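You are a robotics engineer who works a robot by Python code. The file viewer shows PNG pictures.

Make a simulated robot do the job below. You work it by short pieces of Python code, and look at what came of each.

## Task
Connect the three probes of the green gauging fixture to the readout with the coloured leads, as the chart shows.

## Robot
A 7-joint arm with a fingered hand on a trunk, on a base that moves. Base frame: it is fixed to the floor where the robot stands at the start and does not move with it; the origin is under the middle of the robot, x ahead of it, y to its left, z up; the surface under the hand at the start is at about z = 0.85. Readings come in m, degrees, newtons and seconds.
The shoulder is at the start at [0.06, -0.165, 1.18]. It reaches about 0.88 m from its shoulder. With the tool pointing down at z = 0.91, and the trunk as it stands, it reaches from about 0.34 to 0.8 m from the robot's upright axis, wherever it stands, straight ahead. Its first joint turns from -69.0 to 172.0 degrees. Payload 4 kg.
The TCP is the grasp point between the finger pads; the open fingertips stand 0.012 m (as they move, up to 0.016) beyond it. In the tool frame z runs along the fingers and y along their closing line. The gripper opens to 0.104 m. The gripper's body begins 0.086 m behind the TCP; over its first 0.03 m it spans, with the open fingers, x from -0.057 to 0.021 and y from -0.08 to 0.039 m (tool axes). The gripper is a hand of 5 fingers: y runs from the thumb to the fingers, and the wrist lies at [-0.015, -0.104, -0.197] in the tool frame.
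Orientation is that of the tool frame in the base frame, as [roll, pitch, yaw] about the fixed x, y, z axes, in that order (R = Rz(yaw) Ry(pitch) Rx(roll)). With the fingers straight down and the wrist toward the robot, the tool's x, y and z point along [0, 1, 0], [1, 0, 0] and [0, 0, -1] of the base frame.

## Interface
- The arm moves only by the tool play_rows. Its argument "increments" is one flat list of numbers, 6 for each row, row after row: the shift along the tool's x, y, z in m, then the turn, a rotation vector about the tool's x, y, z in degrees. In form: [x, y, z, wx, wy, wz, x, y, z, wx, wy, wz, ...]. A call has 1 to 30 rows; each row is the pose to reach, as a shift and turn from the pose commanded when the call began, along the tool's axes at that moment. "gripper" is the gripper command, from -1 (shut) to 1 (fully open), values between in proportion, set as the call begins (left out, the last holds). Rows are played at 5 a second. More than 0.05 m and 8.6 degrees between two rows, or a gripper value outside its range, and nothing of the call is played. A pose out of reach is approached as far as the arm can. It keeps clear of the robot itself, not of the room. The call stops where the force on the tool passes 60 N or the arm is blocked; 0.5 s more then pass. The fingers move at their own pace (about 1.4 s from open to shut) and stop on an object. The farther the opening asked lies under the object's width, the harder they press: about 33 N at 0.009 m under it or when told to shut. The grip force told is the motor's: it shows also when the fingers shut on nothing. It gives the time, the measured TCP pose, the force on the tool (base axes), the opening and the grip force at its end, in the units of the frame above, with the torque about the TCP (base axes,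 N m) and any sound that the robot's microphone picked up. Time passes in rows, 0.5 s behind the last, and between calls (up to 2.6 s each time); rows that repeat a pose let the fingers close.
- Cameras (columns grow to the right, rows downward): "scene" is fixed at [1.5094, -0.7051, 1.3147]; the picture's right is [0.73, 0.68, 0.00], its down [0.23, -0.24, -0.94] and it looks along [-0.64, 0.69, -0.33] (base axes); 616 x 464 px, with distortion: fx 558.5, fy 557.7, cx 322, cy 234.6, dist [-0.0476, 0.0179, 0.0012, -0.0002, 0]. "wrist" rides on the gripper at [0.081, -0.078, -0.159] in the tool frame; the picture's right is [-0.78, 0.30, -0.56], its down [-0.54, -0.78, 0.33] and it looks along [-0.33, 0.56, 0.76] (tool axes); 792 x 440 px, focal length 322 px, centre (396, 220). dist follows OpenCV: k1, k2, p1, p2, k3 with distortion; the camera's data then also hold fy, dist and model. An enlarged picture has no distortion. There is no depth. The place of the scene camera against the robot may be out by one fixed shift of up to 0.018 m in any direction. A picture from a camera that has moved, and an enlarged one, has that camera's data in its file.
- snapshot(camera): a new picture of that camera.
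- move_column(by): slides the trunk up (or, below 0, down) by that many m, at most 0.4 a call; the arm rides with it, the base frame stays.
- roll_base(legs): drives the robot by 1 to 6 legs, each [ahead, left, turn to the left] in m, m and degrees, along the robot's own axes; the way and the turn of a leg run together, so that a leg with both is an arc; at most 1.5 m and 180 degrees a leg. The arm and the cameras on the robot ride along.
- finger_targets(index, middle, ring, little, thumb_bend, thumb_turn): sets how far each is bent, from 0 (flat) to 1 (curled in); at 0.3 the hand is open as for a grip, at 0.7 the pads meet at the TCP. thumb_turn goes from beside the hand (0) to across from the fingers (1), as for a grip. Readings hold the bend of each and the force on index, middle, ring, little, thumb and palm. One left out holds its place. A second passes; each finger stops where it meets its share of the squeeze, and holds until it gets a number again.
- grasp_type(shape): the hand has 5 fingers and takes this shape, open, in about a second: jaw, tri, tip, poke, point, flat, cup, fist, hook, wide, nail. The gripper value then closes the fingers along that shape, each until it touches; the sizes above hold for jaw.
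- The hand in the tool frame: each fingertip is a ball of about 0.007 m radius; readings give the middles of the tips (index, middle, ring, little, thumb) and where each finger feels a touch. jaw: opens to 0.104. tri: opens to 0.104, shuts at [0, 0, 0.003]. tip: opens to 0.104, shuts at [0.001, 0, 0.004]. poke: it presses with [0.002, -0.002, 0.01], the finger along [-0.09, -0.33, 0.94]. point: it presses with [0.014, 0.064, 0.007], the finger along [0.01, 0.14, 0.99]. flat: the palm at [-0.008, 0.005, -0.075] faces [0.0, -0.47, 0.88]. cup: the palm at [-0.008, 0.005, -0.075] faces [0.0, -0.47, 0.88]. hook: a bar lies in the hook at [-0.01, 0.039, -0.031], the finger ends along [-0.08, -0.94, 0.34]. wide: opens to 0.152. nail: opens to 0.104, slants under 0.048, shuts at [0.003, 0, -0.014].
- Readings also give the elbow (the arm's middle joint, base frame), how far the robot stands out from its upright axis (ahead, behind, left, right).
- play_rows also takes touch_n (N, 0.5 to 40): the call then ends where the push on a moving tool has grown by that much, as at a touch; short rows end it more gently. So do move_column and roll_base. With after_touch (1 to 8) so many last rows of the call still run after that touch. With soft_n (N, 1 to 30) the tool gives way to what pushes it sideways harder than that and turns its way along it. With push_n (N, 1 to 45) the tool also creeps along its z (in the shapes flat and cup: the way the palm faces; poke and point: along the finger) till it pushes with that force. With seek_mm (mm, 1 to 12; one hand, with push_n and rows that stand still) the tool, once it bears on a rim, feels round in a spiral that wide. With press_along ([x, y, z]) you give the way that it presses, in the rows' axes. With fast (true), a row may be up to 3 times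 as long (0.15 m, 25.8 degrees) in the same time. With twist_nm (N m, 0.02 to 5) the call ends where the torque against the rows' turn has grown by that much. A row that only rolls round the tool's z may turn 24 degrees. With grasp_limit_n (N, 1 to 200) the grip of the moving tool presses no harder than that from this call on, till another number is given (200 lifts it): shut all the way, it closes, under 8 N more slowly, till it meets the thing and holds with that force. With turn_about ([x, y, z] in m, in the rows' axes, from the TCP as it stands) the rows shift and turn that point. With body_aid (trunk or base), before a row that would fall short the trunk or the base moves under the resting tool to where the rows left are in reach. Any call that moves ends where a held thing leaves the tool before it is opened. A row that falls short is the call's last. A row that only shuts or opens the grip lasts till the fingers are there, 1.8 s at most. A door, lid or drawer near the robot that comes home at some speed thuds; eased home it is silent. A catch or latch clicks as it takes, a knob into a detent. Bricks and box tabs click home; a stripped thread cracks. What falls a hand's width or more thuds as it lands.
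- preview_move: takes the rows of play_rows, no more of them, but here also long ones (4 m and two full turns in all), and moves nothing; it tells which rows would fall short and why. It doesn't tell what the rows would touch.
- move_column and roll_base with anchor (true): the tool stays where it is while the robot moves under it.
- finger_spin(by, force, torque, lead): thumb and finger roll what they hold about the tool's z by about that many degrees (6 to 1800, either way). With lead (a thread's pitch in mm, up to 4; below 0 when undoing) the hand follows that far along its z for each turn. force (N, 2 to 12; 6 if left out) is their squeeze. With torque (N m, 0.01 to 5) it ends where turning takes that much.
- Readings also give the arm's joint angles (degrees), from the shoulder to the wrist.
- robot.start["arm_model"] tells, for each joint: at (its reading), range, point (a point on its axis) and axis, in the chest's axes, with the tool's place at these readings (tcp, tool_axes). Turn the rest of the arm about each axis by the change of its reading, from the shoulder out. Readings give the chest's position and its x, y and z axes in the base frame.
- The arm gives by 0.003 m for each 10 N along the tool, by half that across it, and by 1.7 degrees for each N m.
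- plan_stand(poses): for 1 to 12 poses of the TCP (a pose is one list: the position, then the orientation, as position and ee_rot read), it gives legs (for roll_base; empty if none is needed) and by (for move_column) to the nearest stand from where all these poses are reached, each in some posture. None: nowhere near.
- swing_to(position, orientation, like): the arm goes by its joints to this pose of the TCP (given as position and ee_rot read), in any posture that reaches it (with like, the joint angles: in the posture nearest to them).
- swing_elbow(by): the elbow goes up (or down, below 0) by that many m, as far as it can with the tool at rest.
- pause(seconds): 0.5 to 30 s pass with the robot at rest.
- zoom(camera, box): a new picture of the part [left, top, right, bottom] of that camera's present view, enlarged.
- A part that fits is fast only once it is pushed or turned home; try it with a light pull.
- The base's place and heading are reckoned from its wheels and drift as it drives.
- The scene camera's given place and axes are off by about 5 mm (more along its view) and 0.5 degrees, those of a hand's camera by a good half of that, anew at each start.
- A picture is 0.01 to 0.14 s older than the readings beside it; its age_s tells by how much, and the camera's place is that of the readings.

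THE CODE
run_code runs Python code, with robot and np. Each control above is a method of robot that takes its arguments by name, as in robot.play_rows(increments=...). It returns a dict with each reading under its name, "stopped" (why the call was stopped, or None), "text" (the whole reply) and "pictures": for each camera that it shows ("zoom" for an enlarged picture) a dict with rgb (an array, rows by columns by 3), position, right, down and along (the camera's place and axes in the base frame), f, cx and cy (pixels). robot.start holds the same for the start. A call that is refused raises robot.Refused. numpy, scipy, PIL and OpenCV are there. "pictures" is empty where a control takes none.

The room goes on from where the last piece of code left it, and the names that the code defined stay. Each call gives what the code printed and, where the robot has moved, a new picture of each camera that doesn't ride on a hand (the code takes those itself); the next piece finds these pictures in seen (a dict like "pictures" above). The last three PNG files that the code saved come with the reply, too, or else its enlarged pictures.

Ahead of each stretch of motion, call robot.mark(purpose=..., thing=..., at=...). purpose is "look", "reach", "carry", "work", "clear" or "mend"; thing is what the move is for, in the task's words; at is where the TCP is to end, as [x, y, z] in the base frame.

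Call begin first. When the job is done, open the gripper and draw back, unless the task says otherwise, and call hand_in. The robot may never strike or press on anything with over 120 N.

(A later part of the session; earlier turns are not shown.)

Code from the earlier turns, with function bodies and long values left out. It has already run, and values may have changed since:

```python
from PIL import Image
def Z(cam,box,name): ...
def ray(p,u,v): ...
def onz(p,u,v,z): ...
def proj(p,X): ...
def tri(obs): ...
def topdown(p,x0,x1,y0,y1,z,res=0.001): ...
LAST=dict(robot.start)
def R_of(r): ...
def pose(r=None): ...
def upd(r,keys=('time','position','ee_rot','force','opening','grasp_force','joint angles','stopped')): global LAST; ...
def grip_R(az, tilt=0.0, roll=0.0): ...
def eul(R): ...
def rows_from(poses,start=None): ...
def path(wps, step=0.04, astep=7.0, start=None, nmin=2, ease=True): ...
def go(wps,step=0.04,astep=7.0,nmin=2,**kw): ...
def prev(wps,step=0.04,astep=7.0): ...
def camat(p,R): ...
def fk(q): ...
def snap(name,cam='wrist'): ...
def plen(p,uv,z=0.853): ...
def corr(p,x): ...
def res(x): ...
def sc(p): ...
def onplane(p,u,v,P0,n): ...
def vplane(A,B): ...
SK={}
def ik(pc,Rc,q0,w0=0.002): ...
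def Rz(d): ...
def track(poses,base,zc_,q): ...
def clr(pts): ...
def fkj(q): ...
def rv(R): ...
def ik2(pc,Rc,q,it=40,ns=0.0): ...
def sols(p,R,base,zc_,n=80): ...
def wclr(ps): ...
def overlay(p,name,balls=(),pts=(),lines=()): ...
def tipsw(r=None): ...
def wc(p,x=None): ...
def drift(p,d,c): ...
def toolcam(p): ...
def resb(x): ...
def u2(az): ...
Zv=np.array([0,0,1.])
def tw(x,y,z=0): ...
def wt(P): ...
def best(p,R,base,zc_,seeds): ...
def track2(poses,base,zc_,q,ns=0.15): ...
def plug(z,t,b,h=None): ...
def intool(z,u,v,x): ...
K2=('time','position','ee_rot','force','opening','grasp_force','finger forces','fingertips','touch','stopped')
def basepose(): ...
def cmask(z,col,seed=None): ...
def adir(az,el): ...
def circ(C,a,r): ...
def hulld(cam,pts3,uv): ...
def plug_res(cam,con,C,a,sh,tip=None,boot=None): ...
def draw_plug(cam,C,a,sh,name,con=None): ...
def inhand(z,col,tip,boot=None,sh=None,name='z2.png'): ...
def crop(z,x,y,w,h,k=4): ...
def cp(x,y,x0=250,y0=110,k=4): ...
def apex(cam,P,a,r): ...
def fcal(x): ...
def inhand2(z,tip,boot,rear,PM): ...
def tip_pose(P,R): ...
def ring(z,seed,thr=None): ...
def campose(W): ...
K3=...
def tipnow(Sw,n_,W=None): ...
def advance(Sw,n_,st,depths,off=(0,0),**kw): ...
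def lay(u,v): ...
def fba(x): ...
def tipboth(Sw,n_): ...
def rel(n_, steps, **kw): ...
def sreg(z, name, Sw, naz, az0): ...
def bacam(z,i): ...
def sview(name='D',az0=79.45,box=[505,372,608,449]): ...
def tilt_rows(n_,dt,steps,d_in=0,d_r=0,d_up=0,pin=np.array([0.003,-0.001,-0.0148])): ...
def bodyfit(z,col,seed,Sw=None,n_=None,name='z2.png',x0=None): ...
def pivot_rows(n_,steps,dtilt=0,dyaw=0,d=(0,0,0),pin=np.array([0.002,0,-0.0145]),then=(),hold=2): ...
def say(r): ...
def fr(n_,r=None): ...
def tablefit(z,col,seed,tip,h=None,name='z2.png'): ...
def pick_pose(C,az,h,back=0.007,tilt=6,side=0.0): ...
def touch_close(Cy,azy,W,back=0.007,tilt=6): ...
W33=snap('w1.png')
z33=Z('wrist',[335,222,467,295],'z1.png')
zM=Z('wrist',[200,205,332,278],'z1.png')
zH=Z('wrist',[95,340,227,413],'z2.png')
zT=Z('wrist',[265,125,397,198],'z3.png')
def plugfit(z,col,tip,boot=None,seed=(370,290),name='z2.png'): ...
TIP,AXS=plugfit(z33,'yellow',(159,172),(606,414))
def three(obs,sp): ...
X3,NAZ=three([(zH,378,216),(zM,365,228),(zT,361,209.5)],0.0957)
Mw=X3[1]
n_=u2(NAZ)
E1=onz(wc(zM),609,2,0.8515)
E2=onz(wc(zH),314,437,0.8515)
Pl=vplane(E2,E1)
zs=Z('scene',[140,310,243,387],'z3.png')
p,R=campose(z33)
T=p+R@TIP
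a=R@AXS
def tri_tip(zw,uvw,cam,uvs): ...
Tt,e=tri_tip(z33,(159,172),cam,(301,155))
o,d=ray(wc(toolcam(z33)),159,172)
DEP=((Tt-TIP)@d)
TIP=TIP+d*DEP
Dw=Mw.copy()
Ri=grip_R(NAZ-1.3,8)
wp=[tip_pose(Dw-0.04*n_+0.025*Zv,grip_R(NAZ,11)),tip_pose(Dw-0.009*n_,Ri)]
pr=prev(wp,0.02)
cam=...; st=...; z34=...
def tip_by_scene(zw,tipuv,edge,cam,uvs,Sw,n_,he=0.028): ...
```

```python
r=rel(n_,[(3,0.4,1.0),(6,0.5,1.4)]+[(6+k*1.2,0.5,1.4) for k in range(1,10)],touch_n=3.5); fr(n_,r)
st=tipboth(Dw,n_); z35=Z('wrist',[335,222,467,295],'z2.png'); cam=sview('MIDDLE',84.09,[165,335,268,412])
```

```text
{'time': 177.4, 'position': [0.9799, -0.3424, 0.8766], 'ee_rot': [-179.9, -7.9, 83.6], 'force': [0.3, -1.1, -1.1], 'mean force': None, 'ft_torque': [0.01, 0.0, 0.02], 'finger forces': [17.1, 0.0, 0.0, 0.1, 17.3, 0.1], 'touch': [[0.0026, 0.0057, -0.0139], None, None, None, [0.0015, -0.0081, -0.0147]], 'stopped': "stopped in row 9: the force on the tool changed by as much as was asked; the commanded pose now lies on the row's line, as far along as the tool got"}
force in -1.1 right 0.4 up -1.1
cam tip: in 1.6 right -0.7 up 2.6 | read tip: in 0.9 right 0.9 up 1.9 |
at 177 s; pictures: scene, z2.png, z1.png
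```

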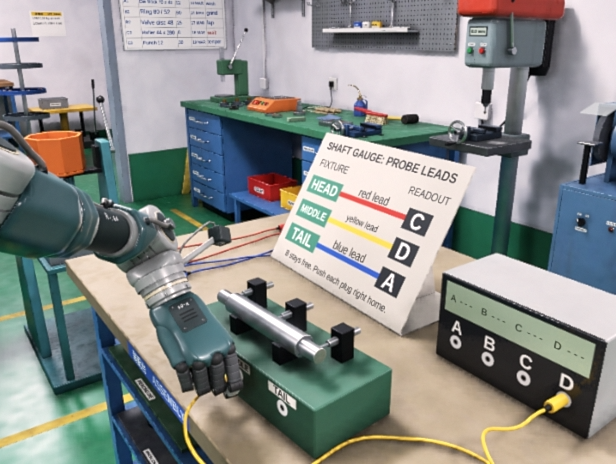

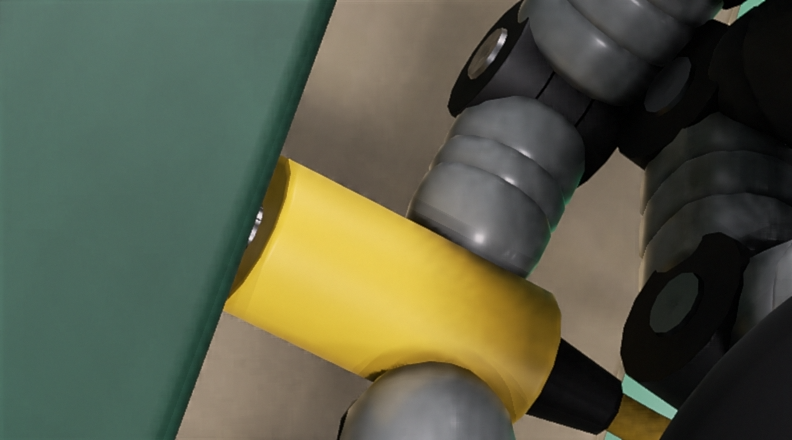

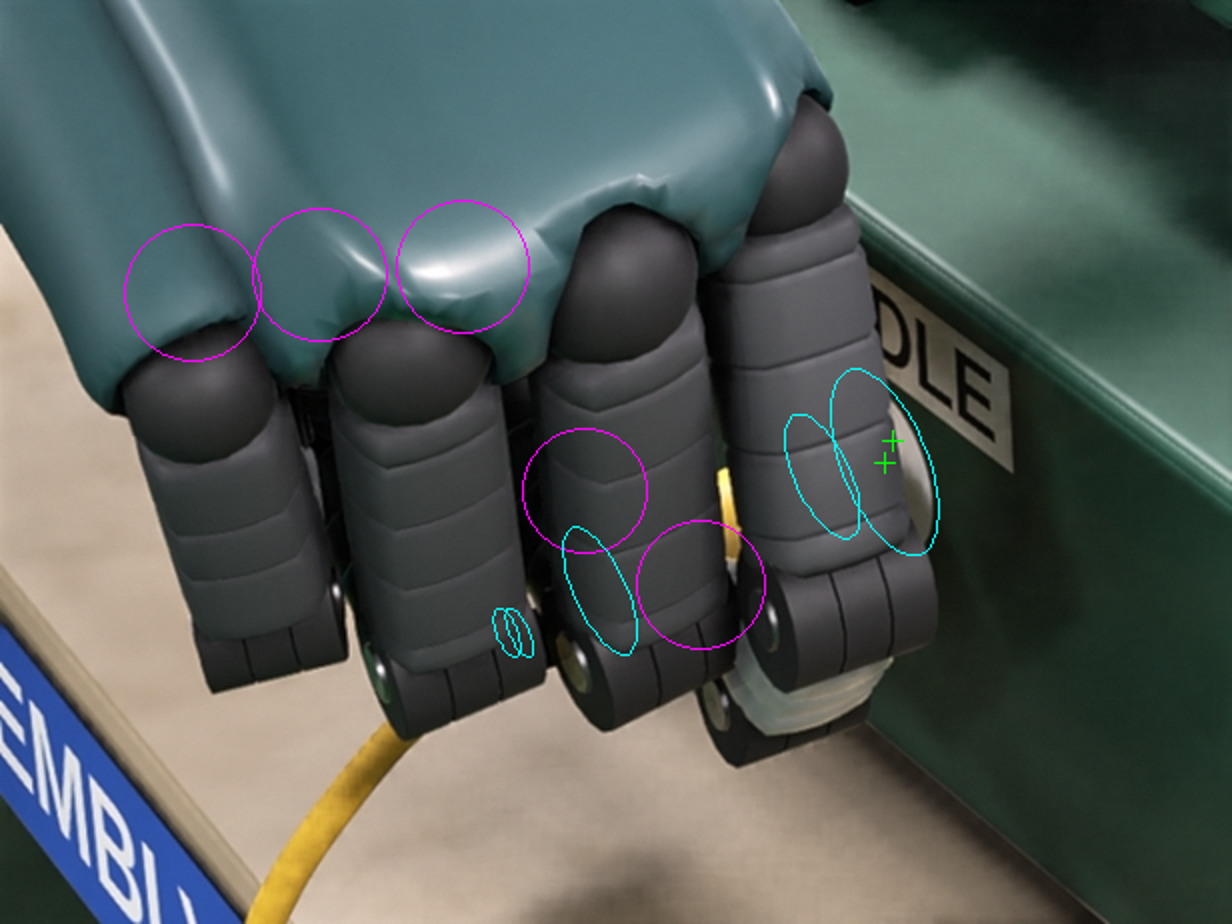

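```python
r=upd(robot.play_rows(increments=pivot_rows(n_,6,dtilt=-1.5,dyaw=-3,d=(5,0,0.5),then=[(0.8*k,0,0) for k in range(1,11)],hold=0),touch_n=14,grasp_limit_n=22),K3); say(r); fr(n_,r)
st=tipboth(Dw,n_); z36=Z('wrist',[335,222,467,295],'z2.png')
```

```text
{'time': 180.8, 'position': [0.9793, -0.3355, 0.8764], 'ee_rot': [180.0, -6.7, 80.3], 'force': [-1.0, -10.8, 0.1], 'mean force': None, 'ft_torque': [0.16, -0.01, -0.03], 'opening': 0.0079, 'finger forces': [20.3, 0.0, 0.1, 0.0, 20.2, 0.0], 'fingertips': [[0.0027, 0.0101, -0.0146], [-0.0099, -0.0021, -0.0586], [-0.0246, -0.004, -0.0652], [-0.0378, -0.0051, -0.0701], [0.0012, -0.0123, -0.0155]], 'touch': [[0.0037, 0.0063, -0.0131], None, None, None, [0.0024, -0.0082, -0.0166]], 'sound': None, 'stopped': None}
['heard: snap']
force in -10.8 right -0.0 up 0.1
cam tip: in 8.9 right 1.5 up 1.5 | read tip: in 7.9 right 1.5 up 1.1 |
at 181 s; pictures: scene, z2.png
```

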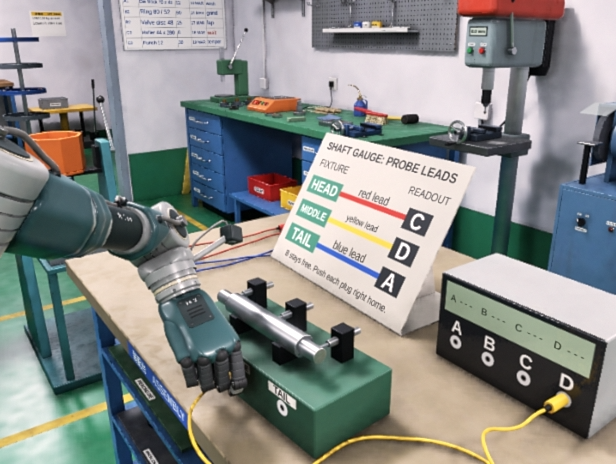

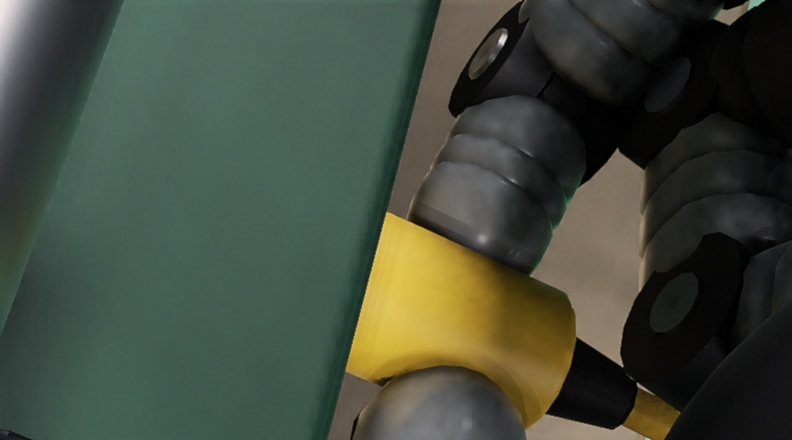

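```python
r=rel(n_,[(-3,0,0),(-6,0,0),(-8.5,0,0),(-8.5,0,0),(-8.5,0,0)]); fr(n_,r); st=tipboth(Dw,n_)
```

```text
{'time': 181.9, 'position': [0.9785, -0.3363, 0.8768], 'ee_rot': [179.9, -6.6, 80.4], 'force': [-1.0, 0.0, -0.7], 'mean force': [-1.19, -1.02, 0.12], 'ft_torque': [0.03, -0.03, 0.05], 'finger forces': [20.5, 0.0, 0.0, 0.0, 21.9, 0.1], 'touch': [[0.0028, 0.0055, -0.014], None, None, None, [0.0034, -0.0089, -0.0149]], 'stopped': None}
force in -1.1 right -1.1 up 0.1
cam tip: in 9.3 right 2.2 up 2.3 | read tip: in 7.1 right 0.7 up 1.4 |
at 182 s; pictures: scene
```

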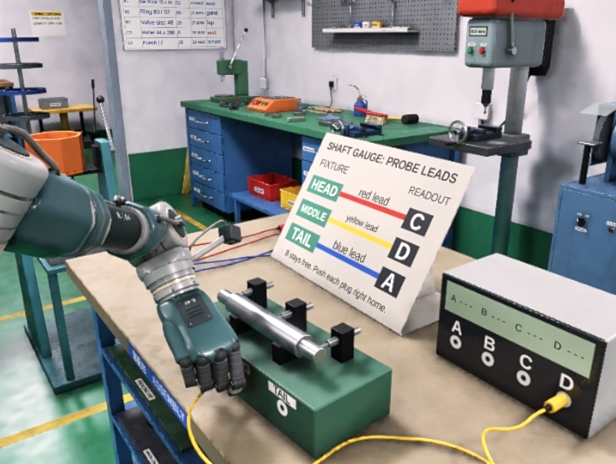

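```python
r=rel(n_,[(-1.8,0,0),(-3.5,0,0),(-3.5,0,0),(-3.5,0,0)]); fr(n_,r); st=tipboth(Dw,n_)
zs=Z('scene',[425,280,616,440],'z1.png')
```

```text
{'time': 182.8, 'position': [0.9776, -0.3383, 0.877], 'ee_rot': [179.9, -6.6, 80.5], 'force': [-1.7, 6.7, 0.2], 'mean force': [-1.36, 7.76, -0.56], 'ft_torque': [-0.11, 0.01, 0.04], 'finger forces': [20.8, 0.0, 0.0, 0.1, 22.9, 0.0], 'touch': [[0.0027, 0.0057, -0.0135], None, None, None, [0.0045, -0.0096, -0.0155]], 'stopped': None}
force in 7.6 right -2.1 up -0.6
cam tip: in 7.3 right 0.7 up 2.5 | read tip: in 5.0 right -0.0 up 1.6 |
at 183 s; pictures: scene, z1.png
```

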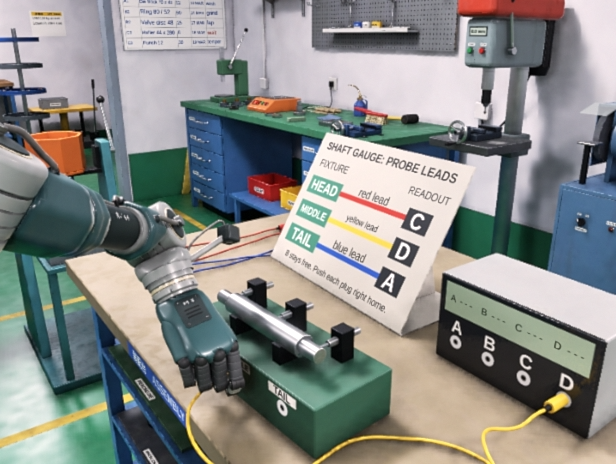

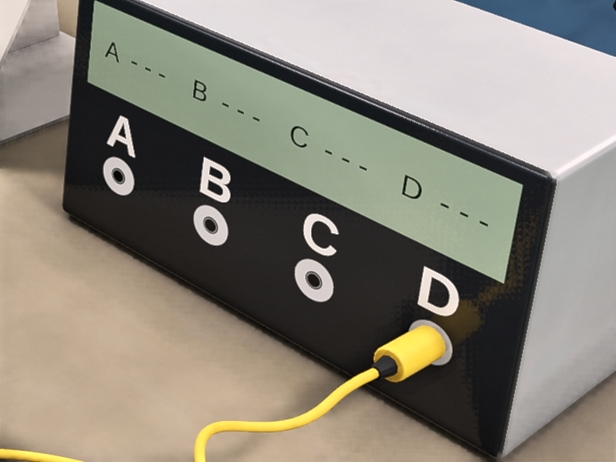

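```python
def release(n_,back=0.002,thing=''):
    p,R=pose(); robot.mark(purpose='clear',thing=thing,at=[float(v) for v in p+0.03*Zv])
    q=p+back*n_
    r=upd(robot.play_rows(increments=rows_from([(q,R),(q,R),(q+0.003*Zv,R),(q-0.002*n_+0.012*Zv,R),(q-0.008*n_+0.028*Zv,R)]),gripper=-0.47),K2); say(r); return r
hd=LAST['robot x, y, heading'][2]; p,R=pose()
wp=[(p-0.022*n_+0.07*Zv,R),(tw(0.56,0.05,1.05),grip_R(hd+35,10)),(tw(0.38,0.13,1.04),grip_R(hd+110,8)),(tw(0.225,0.18,0.95),grip_R(hd+180,8))]
pr=prev(wp,0.04)
if 'every row' in pr['text']:
    release(n_,0.003,'yellow lead plug in socket MIDDLE')
    robot.mark(purpose='reach',thing='blue lead plug',at=[float(v) for v in wp[-1][0]])
    r=go(wp,0.04,7.5,gripper=-0.56); print(r['elbow'],r['fingertips'])
    W37=snap('w1.png'); zs=Z('scene',[175,300,335,440],'z1.png')
```

```text
30 every row is in reach
fingertips at the last pose, as now bent (base frame): [[0.575, -0.142, 0.964], [0.59, -0.126, 1.006], [0.595, -0.11, 1.01], [0.598, -0.097, 1.014], [0.598, -0.147, 0.965]]
{'time': 184.3, 'position': [0.9799, -0.3472, 0.9052], 'ee_rot': [-179.9, -6.6, 80.3], 'force': [0.2, 0.3, 0.1], 'opening': 0.0288, 'grasp_force': 0.1, 'finger forces': [0.0, 0.1, 0.1, 0.0, 0.0, 0.1], 'fingertips': [[0.0022, 0.0212, -0.014], [-0.0091, -0.0044, -0.0487], [-0.025, -0.0065, -0.0581], [-0.0363, -0.0063, -0.0635], [0.002, -0.0224, -0.0146]], 'touch': None, 'stopped': None}
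{'time': 190.2, 'position': [0.5802, -0.1391, 0.9492], 'ee_rot': [179.9, -8.2, -100.8], 'force': [0.3, -0.2, 0.7], 'opening': 0.0225, 'grasp_force': 0.0, 'joint angles': [64.9, 26.8, -78.3, 81.0, 98.8, -62.8, -43.4], 'stopped': None}
[0.8844, -0.3704, 1.1713] [[0.0034, 0.0191, -0.0124], [-0.009, -0.0036, -0.0472], [-0.0249, -0.0069, -0.0552], [-0.0358, -0.0083, -0.0616], [0.0011, -0.0184, -0.015]]
at 190 s; pictures: scene, w1.png, z1.png
```

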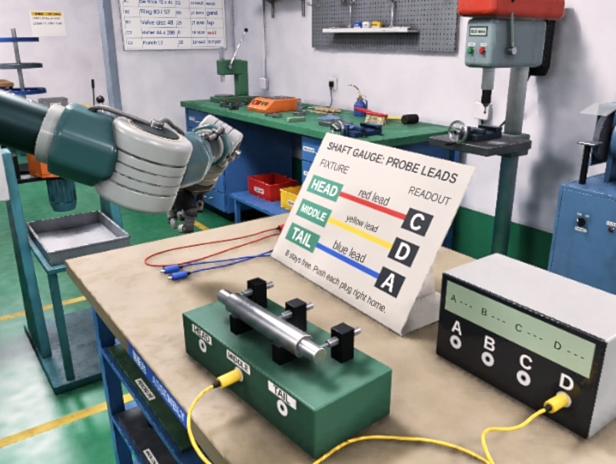

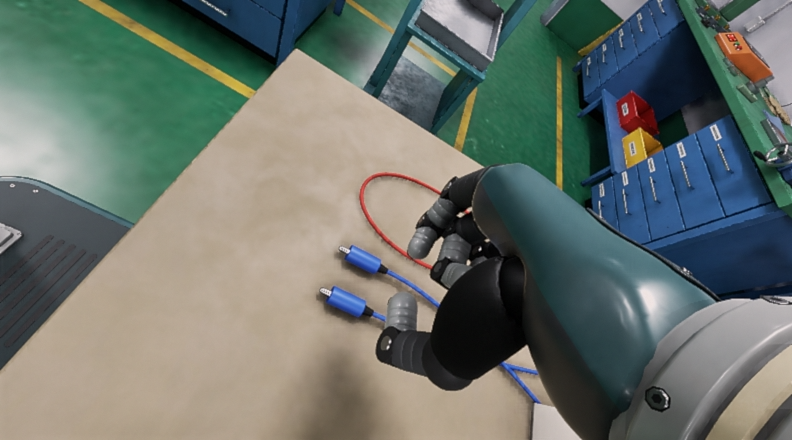

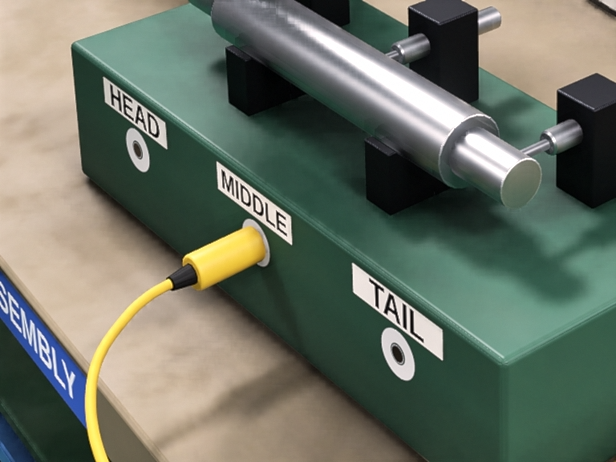

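```python
z37=Z('wrist',[280,235,442,325],'z1.png')
```

```text
at 190 s; pictures: z1.png
```

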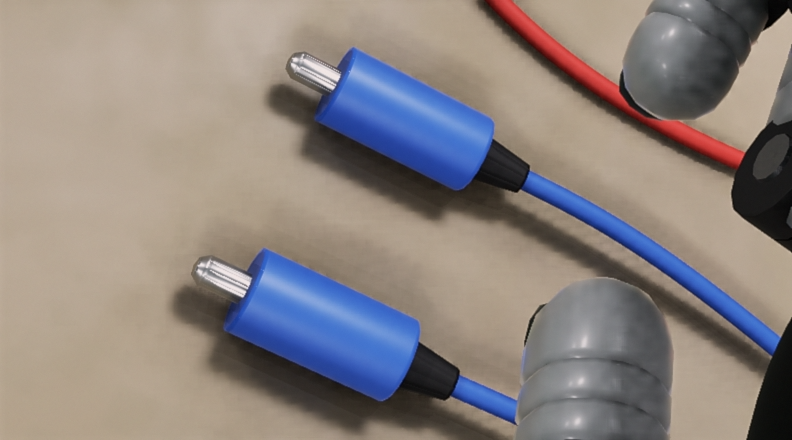

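```python
ZP=0.857
B1,az1=tablefit(z37,'blue',(405,120),(290,65)); Cy,azy=tablefit(z37,'blue',(325,325),(196,268)); print(np.linalg.norm(B1-Cy))
ft=np.array(LAST['fingertips']); MIDT=np.array([0.0028,(ft[0,1]+ft[4,1])/2,-0.0142]); print(MIDT)
st=campose(W37)
wp=[pick_pose(Cy,azy,0.90,side=-0.001),pick_pose(Cy,azy,0.873,side=-0.001)]
pr=prev(wp,0.02)
if 'every row' in pr['text']:
    robot.mark(purpose='reach',thing='blue lead plug',at=[float(v) for v in pick_pose(Cy,azy,0.858)[0]])
    r=upd(robot.play_rows(increments=rows_from(path(wp,0.018,start=st),st)),K2); print(r['elbow'])
    z38=Z('wrist',[325,195,505,315],'z1.png')
```

```text
plug [ 0.5337 -0.136   0.857 ] az -99.3 cost 14.9 table frame [0.1766 0.1758 0.857 ] | by size [  0.5329  -0.1355   0.8551 -99.442 ] 13.1
plug [ 0.5739 -0.1432  0.857 ] az -99.6 cost 16.6 table frame [0.2174 0.1753 0.857 ] | by size [  0.5734  -0.1427   0.8551 -99.7237] 14.4
0.04083308735283579
[ 0.0028  0.0003 -0.0142]
7 every row is in reach
fingertips at the last pose, as now bent (base frame): [[0.558, -0.134, 0.871], [0.584, -0.122, 0.903], [0.589, -0.106, 0.91], [0.592, -0.095, 0.915], [0.596, -0.139, 0.873]]
{'time': 191.9, 'position': [0.5772, -0.1376, 0.8575], 'ee_rot': [-179.8, -6.0, -99.9], 'force': [0.0, -0.1, 0.6], 'opening': 0.0225, 'grasp_force': 0.0, 'finger forces': [0.0, 0.1, 0.0, 0.1, 0.0, 0.0], 'fingertips': [[0.0034, 0.0191, -0.0124], [-0.009, -0.0036, -0.0472], [-0.0249, -0.0069, -0.0552], [-0.0358, -0.0083, -0.0616], [0.0011, -0.0184, -0.015]], 'touch': None, 'stopped': None}
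[0.862, -0.3785, 1.1299]
at 192 s; pictures: scene, z2.png, z1.png
```

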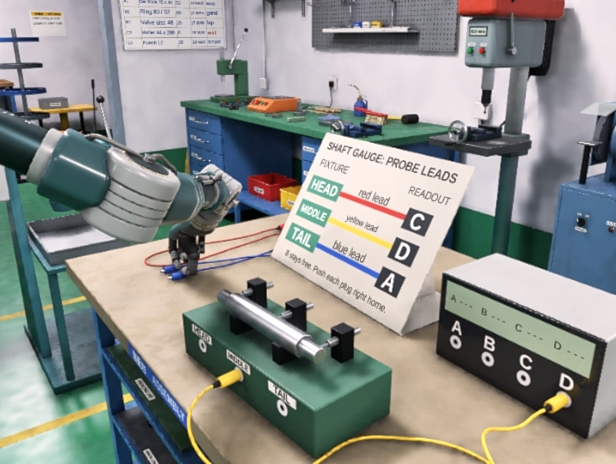

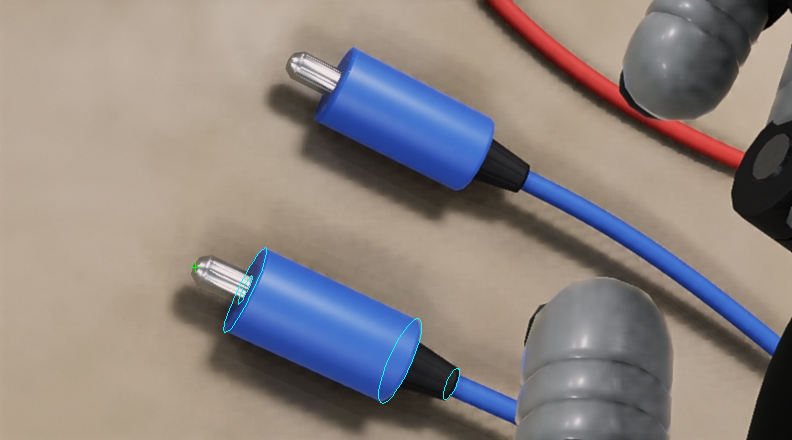

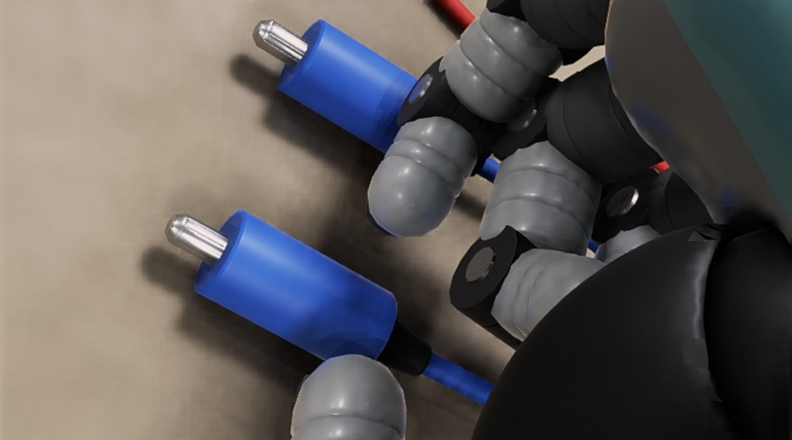

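```python
Cy,azy=tablefit(z38,'blue',(290,280),(170,226))
def touch_down(Cy,azy,W,back=0.007,tilt=6,side=0.0):
    st=campose(W); R=st[1]; g=pick_pose(Cy,azy,0.86,back,tilt,side)[0]; d=(g-st[0])*[1,1,0]; print('shift',d)
    h0=st[0][2]; hs=[h0-0.001]+list(np.arange(h0-0.004,0.849,-0.004))+list(np.arange(0.847,0.8355,-0.002))
    ps=[(st[0]*[1,1,0]+d*min(1,(i+1)/2)+h*Zv,R) for i,h in enumerate(hs)]
    return upd(robot.play_rows(increments=rows_from(ps,st),touch_n=3),K2)
def close():
    r=upd(robot.play_rows(increments=[0]*6*3,gripper=-1,grasp_limit_n=5,push_n=3),K2)
    return upd(robot.play_rows(increments=[0]*6*2,grasp_limit_n=18),K2)
r=touch_down(Cy,azy,z38,side=-0.001)
z39=Z('wrist',[325,195,505,315],'z1.png')
```

```text
plug [ 0.5735 -0.1426  0.857 ] az -99.3 cost 24.0 table frame [0.2169 0.1758 0.857 ] | by size [  0.5728  -0.1419   0.8553 -99.3889] 19.3
shift [-0.0005  0.0004 -0.    ]
{'time': 193.3, 'position': [0.577, -0.1359, 0.8521], 'ee_rot': [-179.8, -6.0, -99.9], 'force': [0.6, -0.4, 1.6], 'opening': 0.0227, 'grasp_force': 0.1, 'finger forces': [0.6, 0.0, 0.1, 0.0, 0.0, 0.0], 'fingertips': [[0.0032, 0.0193, -0.0142], [-0.009, -0.0036, -0.0472], [-0.0249, -0.0069, -0.0552], [-0.0358, -0.0083, -0.0616], [0.0011, -0.0184, -0.015]], 'touch': [[-0.002, 0.0372, -0.0177], None, None, None, None], 'stopped': "stopped in row 4: the force on the tool changed by as much as was asked; the commanded pose now lies on the row's line, as far along as the tool got"}
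at 193 s; pictures: scene, z2.png, z1.png
```

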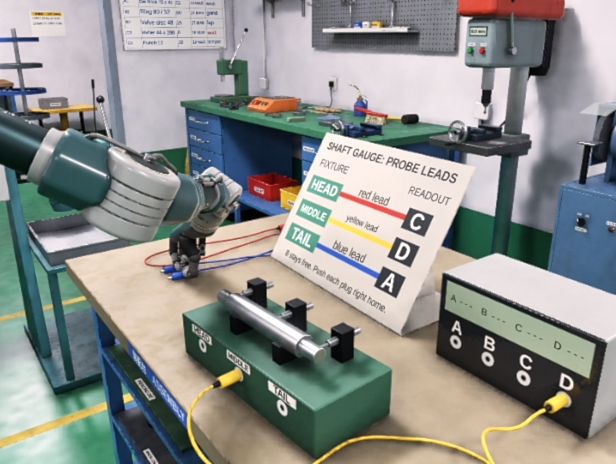

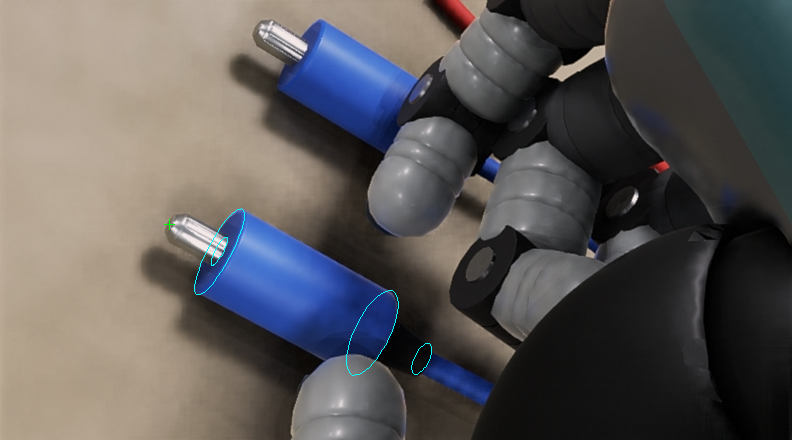

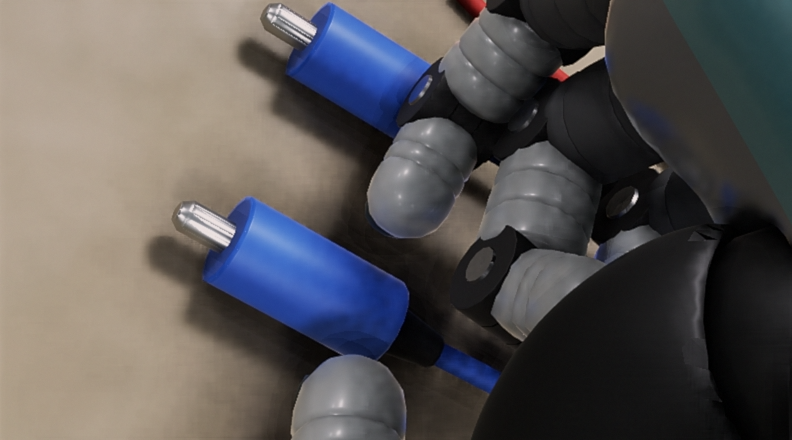

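```python
p,R=pose(); ux=u2(azy); G=pick_pose(Cy,azy,0.86,side=0.0)[0]*[1,1,0]
st=campose(z39); st=((st[0]+p)/2,R)
robot.mark(purpose='mend',thing='blue lead plug',at=[float(v) for v in G+0.843*Zv])
ps=path([(G+0.006*ux+0.857*Zv,R),(G+0.036*ux+0.856*Zv,R),(G+0.042*ux+0.847*Zv,R)],0.01,start=st)
r=upd(robot.play_rows(increments=rows_from(ps,st)),K2)
st=ps[-1]
ps=path([(G+0.038*ux+0.8452*Zv,R),(G+0.002*ux+0.8452*Zv,R),(G+0.8442*Zv,R),(G+0.838*Zv,R)],0.004,start=st)
r=upd(robot.play_rows(increments=rows_from(ps,st),touch_n=3),K2)
z40=Z('wrist',[325,195,505,315],'z1.png')
```

```text
{'time': 195.0, 'position': [0.5701, -0.1762, 0.846], 'ee_rot': [-179.7, -6.0, -99.9], 'force': [0.1, 0.9, 1.1], 'opening': 0.0227, 'grasp_force': 0.0, 'finger forces': [0.0, 0.0, 0.0, 0.0, 0.1, 0.1], 'fingertips': [[0.0024, 0.0195, -0.0128], [-0.009, -0.0036, -0.0472], [-0.0249, -0.0069, -0.0552], [-0.0358, -0.0083, -0.0616], [0.0011, -0.0184, -0.015]], 'touch': None, 'stopped': None}
{'time': 198.6, 'position': [0.5751, -0.1327, 0.8427], 'ee_rot': [-179.7, -6.0, -99.9], 'force': [1.2, 0.1, 0.4], 'opening': 0.0235, 'grasp_force': 0.0, 'finger forces': [0.0, 0.0, 0.0, 0.0, 0.0, 0.0], 'fingertips': [[0.002, 0.0188, -0.0137], [-0.009, -0.0036, -0.0472], [-0.0249, -0.0069, -0.0552], [-0.0358, -0.0083, -0.0616], [0.0011, -0.0184, -0.015]], 'touch': None, 'stopped': "stopped in row 15: the force on the tool changed by as much as was asked; the commanded pose now lies on the row's line, as far along as the tool got"}
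at 199 s; pictures: scene, z1.png
```

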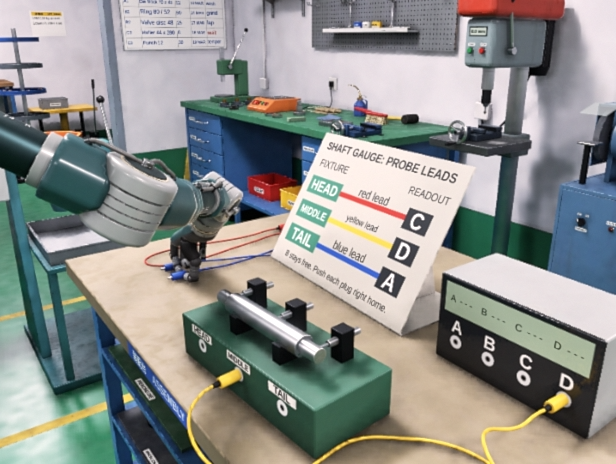

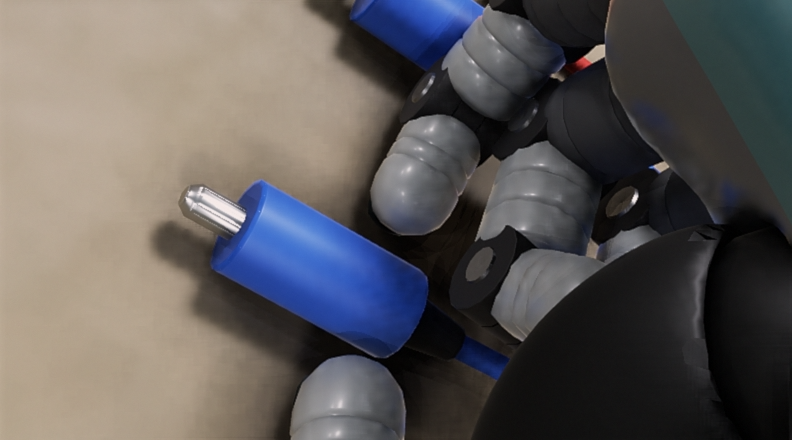

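```python
Cy,azy=tablefit(z40,'blue',(320,270),(184,197)); p,R=campose(z40); c=R.T@(Cy-p); print('plug centre in tool',c)
behind=c[0]-0.003
if 0.003<behind<0.0095:
    robot.mark(purpose='reach',thing='blue lead plug',at=[float(v) for v in p])
    r=close(); z41=Z('wrist',[335,222,467,295],'z1.png')
```

```text
plug [ 0.5736 -0.1424  0.857 ] az -98.9 cost 24.6 table frame [0.217 0.176 0.857] | by size [  0.5728  -0.1416   0.8552 -99.0851] 16.8
plug centre in tool [ 0.0126 -0.0003 -0.0129]
at 199 s; pictures: z2.png
```

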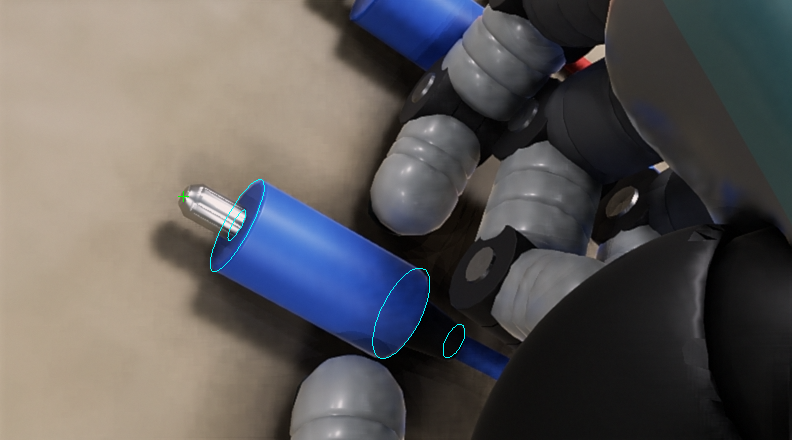

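```python
robot.mark(purpose='reach',thing='blue lead plug',at=[float(v) for v in p+0.003*ux])
d=pose()[1].T@(0.003*ux)
r=upd(robot.play_rows(increments=[float(v) for v in d]+[0,0,0]),K2)
r=close(); z41=Z('wrist',[335,222,467,295],'z1.png')
```

```text
{'time': 199.2, 'position': [0.5745, -0.136, 0.8433], 'ee_rot': [-179.7, -6.0, -99.9], 'force': [0.1, 0.1, -0.1], 'opening': 0.0231, 'grasp_force': 0.2, 'finger forces': [0.0, 0.0, 0.0, 0.0, 0.0, 0.0], 'fingertips': [[0.0028, 0.0188, -0.0141], [-0.009, -0.0036, -0.0472], [-0.0249, -0.0069, -0.0552], [-0.0358, -0.0083, -0.0616], [0.0011, -0.0184, -0.015]], 'touch': None, 'stopped': None}
{'time': 201.3, 'position': [0.5743, -0.1369, 0.8426], 'ee_rot': [-179.8, -6.0, -99.9], 'force': [0.5, -0.1, 4.5], 'opening': 0.0112, 'grasp_force': 5.0, 'finger forces': [8.1, 0.0, 0.1, 0.0, 6.7, 0.1], 'fingertips': [[0.0029, 0.0105, -0.0138], [-0.0088, -0.0031, -0.0569], [-0.0247, -0.0054, -0.0638], [-0.0361, -0.0072, -0.0695], [0.0024, -0.0141, -0.0157]], 'touch': [[0.0039, 0.009, -0.0119], None, None, None, [0.0025, -0.0083, -0.0143]], 'stopped': None}
{'time': 202.2, 'position': [0.5734, -0.1367, 0.8419], 'ee_rot': [-179.9, -6.0, -99.9], 'force': [-0.6, 0.8, 4.3], 'opening': 0.0093, 'grasp_force': 17.5, 'finger forces': [18.1, 0.0, 0.1, 0.0, 16.1, 0.0], 'fingertips': [[0.0032, 0.0097, -0.014], [-0.0093, -0.0029, -0.0587], [-0.0246, -0.0041, -0.0649], [-0.0373, -0.006, -0.0695], [0.0015, -0.0125, -0.0159]], 'touch': [[0.0039, 0.0065, -0.0145], None, None, None, [0.0024, -0.0086, -0.0145]], 'stopped': None}
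at 202 s; pictures: scene, z1.png
```

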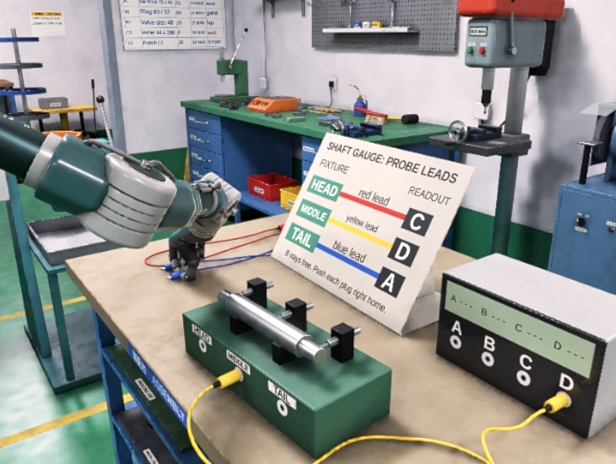

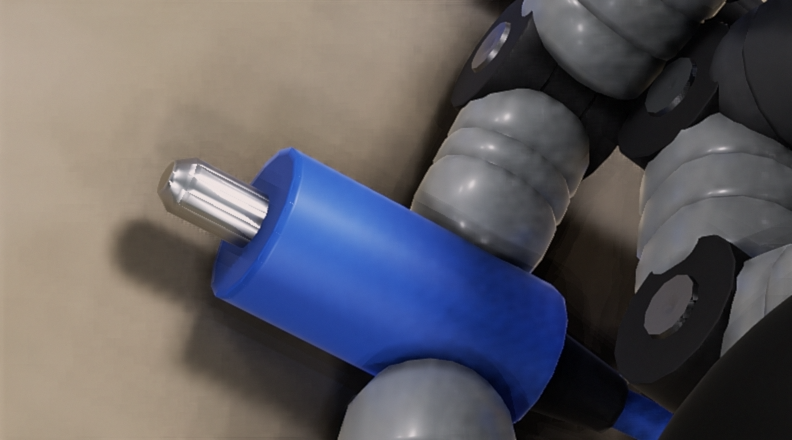

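```python
p,R=pose()
wp=[(p+0.025*Zv,R),(tw(0.225,0.15,1.0),grip_R(hd+165,14,-3)),(tw(0.24,0.15,1.18),grip_R(hd+135,30,-14)),(tw(0.27,0.19,1.35),grip_R(hd+100,45,-24))]
pr=prev(wp,0.03)
if 'every row' in pr['text']:
    robot.mark(purpose='carry',thing='blue lead',at=[float(v) for v in wp[-1][0]])
    ps=[(p+0.005*Zv,R)]; ps+=path(wp,0.028,start=ps[0]); print(len(ps))
    r=upd(robot.play_rows(increments=rows_from(ps)),K2); say(r)
    zs=Z('scene',[100,150,340,330],'z1.png')
```

```text
20 every row is in reach
fingertips at the last pose, as now bent (base frame): [[0.635, -0.136, 1.364], [0.674, -0.158, 1.379], [0.691, -0.156, 1.373], [0.703, -0.156, 1.368], [0.637, -0.157, 1.355]]
22
{'time': 207.7, 'position': [0.6268, -0.1385, 1.3483], 'ee_rot': [147.7, -40.1, -159.1], 'force': [1.0, -1.1, 0.2], 'opening': 0.0084, 'grasp_force': 17.2, 'finger forces': [15.1, 0.0, 0.1, 0.1, 15.3, 0.0], 'fingertips': [[0.0032, 0.0097, -0.014], [-0.0087, -0.0018, -0.0591], [-0.0246, -0.0041, -0.0649], [-0.0367, -0.0047, -0.07], [0.0028, -0.013, -0.0163]], 'touch': [[0.0038, 0.0067, -0.0142], None, None, None, [0.0028, -0.0076, -0.0151]], 'stopped': None}
at 208 s; pictures: scene, z1.png
```

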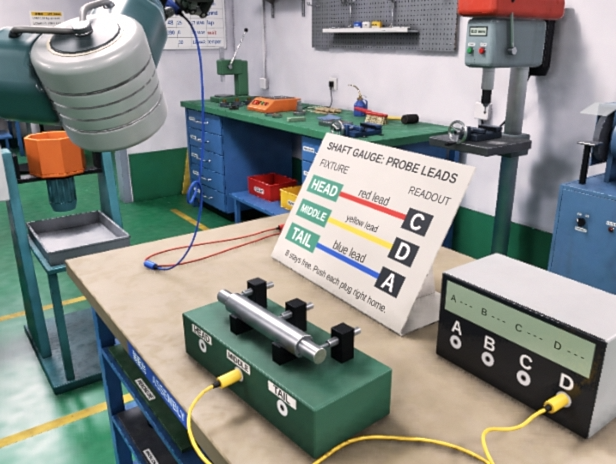

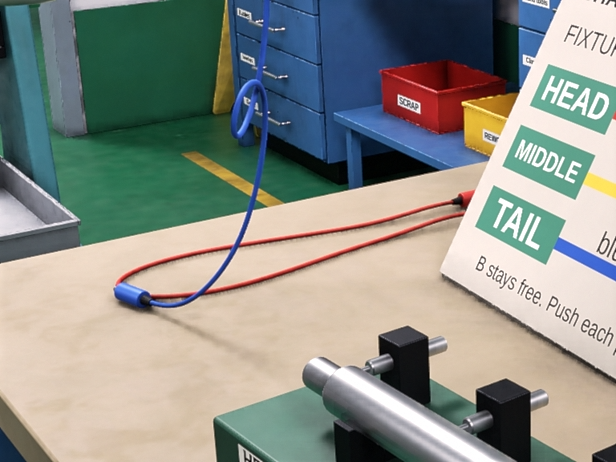

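```python
print(wt(onz(sc(zs),133,297,0.858)))
wp=[(tw(0.43,0.28,1.35),grip_R(hd+70,42,-20)),(tw(0.55,0.29,1.22),grip_R(hd+38,30,-8))]
pr=prev(wp,0.03)
if 'every row' in pr['text']:
    robot.mark(purpose='carry',thing='blue lead',at=[float(v) for v in tw(0.75,0.33,1.22)])
    r=go(wp,0.03)
    zs=Z('scene',[100,60,420,340],'z1.png')
```

```text
[0.1544 0.1341 0.858 ]
15 every row is in reach
fingertips at the last pose, as now bent (base frame): [[0.931, -0.085, 1.236], [0.931, -0.122, 1.267], [0.937, -0.138, 1.264], [0.942, -0.15, 1.262], [0.91, -0.096, 1.234]]
{'time': 214.0, 'position': [0.9213, -0.0851, 1.2183], 'ee_rot': [170.5, -29.5, 121.2], 'force': [-0.3, 0.5, -0.1], 'opening': 0.0084, 'grasp_force': 17.6, 'joint angles': [78.0, 60.8, -63.5, 109.1, 40.5, -84.7, 102.0], 'stopped': None}
at 214 s; pictures: scene, z1.png
```

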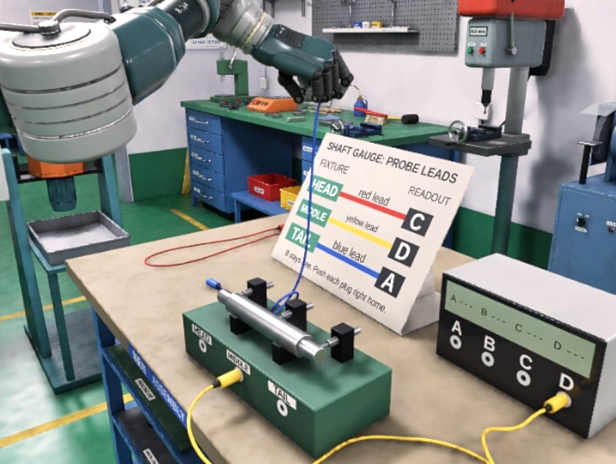

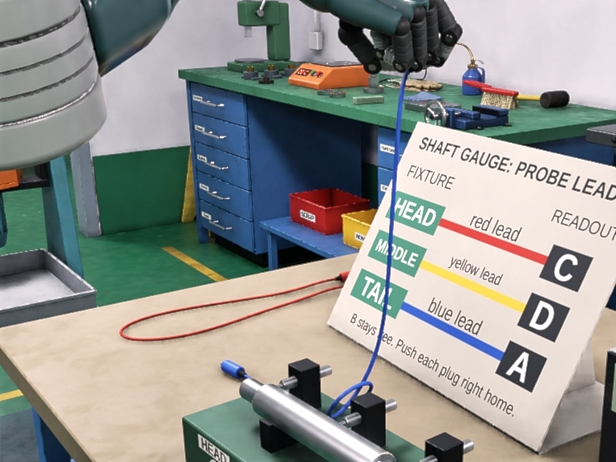

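```python
zs=Z('scene',[195,255,335,360],'z1.png'); W42=snap('w1.png')
print(wt(onz(sc(zs),80,125,0.857)))
```

```text
[0.3152 0.1968 0.857 ]
at 214 s; pictures: z1.png, w1.png
```

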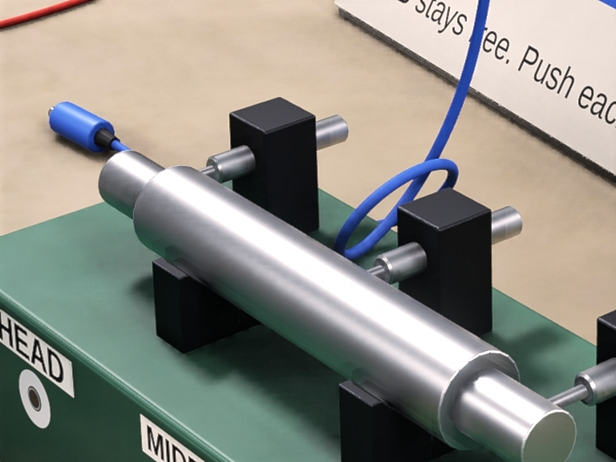

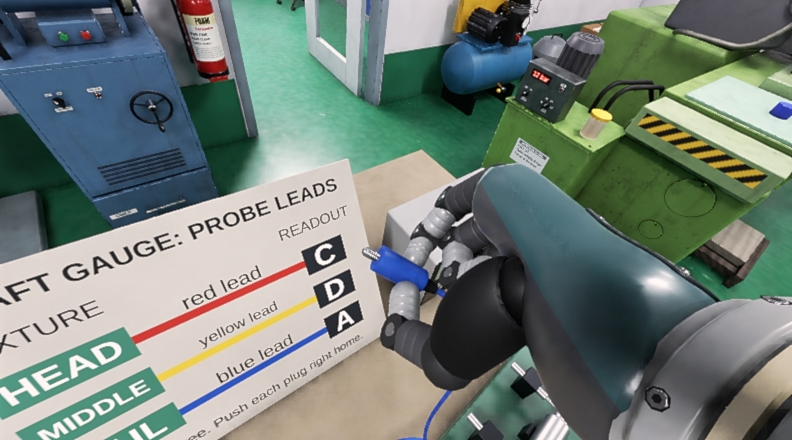

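```python
r=upd(robot.roll_base(legs=[[0.045,-0.21,0]]),K2); print(basepose(),wt(pose()[0]))
hd=LAST['robot x, y, heading'][2]
wp=[(tw(0.768,0.30,1.10),grip_R(hd+18,22,-2)),(tw(0.768,0.275,0.99),grip_R(hd+2,16))]
pr=prev(wp,0.03)
if 'every row' in pr['text'] and not r['stopped']:
    robot.mark(purpose='carry',thing='blue lead plug to socket A',at=[float(v) for v in wp[-1][0]])
    r=go(wp,0.03); print(r['elbow'])
    W43=snap('w1.png'); z43=Z('wrist',[335,222,467,295],'z1.png')
```

```text
{'time': 216.8, 'position': [1.134, -0.0815, 1.219], 'ee_rot': [170.7, -29.6, 121.2], 'force': [-0.1, -0.7, -0.8], 'opening': 0.0084, 'grasp_force': 18.1, 'finger forces': [15.8, 0.0, 0.0, 0.0, 15.8, 0.2], 'fingertips': [[0.0041, 0.0102, -0.0144], [-0.0087, -0.0018, -0.0591], [-0.0246, -0.0041, -0.0649], [-0.0367, -0.0047, -0.07], [0.0035, -0.0131, -0.0154]], 'touch': [[0.0038, 0.0069, -0.0139], None, None, None, [0.0025, -0.0085, -0.0149]], 'stopped': None}
[ 0.4654 -0.2972 88.2   ] [0.7602 0.3266 1.219 ]
10 every row is in reach
fingertips at the last pose, as now bent (base frame): [[1.144, -0.135, 1.004], [1.128, -0.158, 1.044], [1.124, -0.174, 1.045], [1.121, -0.187, 1.047], [1.121, -0.132, 1.005]]
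{'time': 219.3, 'position': [1.1358, -0.1326, 0.9906], 'ee_rot': [179.8, -15.9, 80.9], 'force': [-1.0, 0.7, -1.0], 'opening': 0.0084, 'grasp_force': 18.1, 'joint angles': [60.3, 48.0, -71.1, 97.5, 33.0, -104.6, 135.6], 'stopped': None}
[1.1864, -0.4557, 1.1885]
at 220 s; pictures: scene, w1.png, z1.png
```

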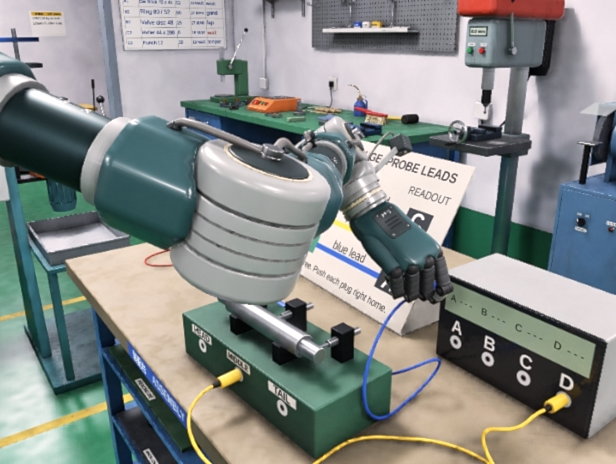

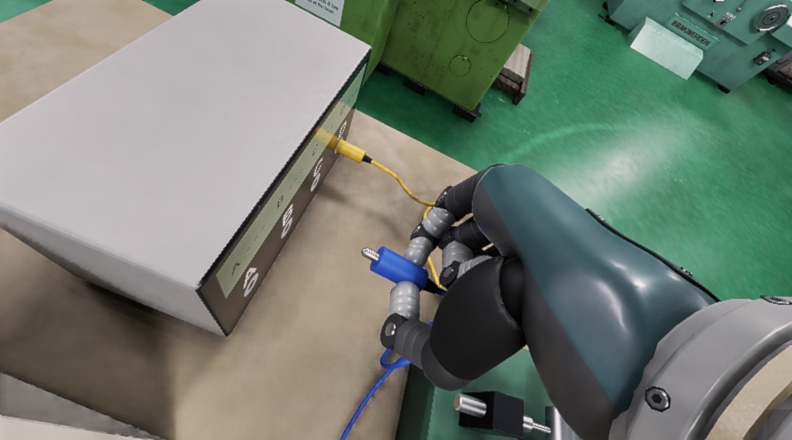

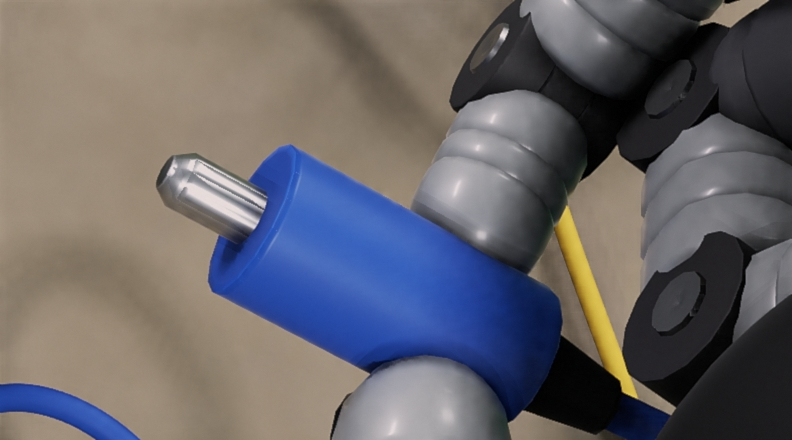

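```python
zA=Z('wrist',[190,255,322,328],'z1.png'); zB=Z('wrist',[225,190,357,263],'z2.png'); zC=Z('wrist',[255,140,387,213],'z3.png')
Image.fromarray(np.vstack([zA['rgb'],zB['rgb'],zC['rgb']])).save('z1.png')
plugfit(z41,'blue',(164,177),(620,410))
TIP,AXS=plugfit(z43,'blue',(163,172),(613,408))
print('probe end',wt(onz(wc(W43),457,403,0.965)),'fixture back',wt(onz(wc(W43),405,420,0.92)))
```

```text
tip [ 0.033  -0.0005 -0.0108] yaw,el [-1.5  6.9] r 0.00743 pinch behind front 0.0208 cost 52.0
tip [ 0.0335 -0.0004 -0.0112] yaw,el [-1.4  5.3] r 0.00733 pinch behind front 0.0211 cost 59.3
probe end [0.725  0.2145 0.965 ] fixture back [0.71   0.2274 0.92  ]
at 220 s; pictures: z3.png, z1.png, z2.png
```

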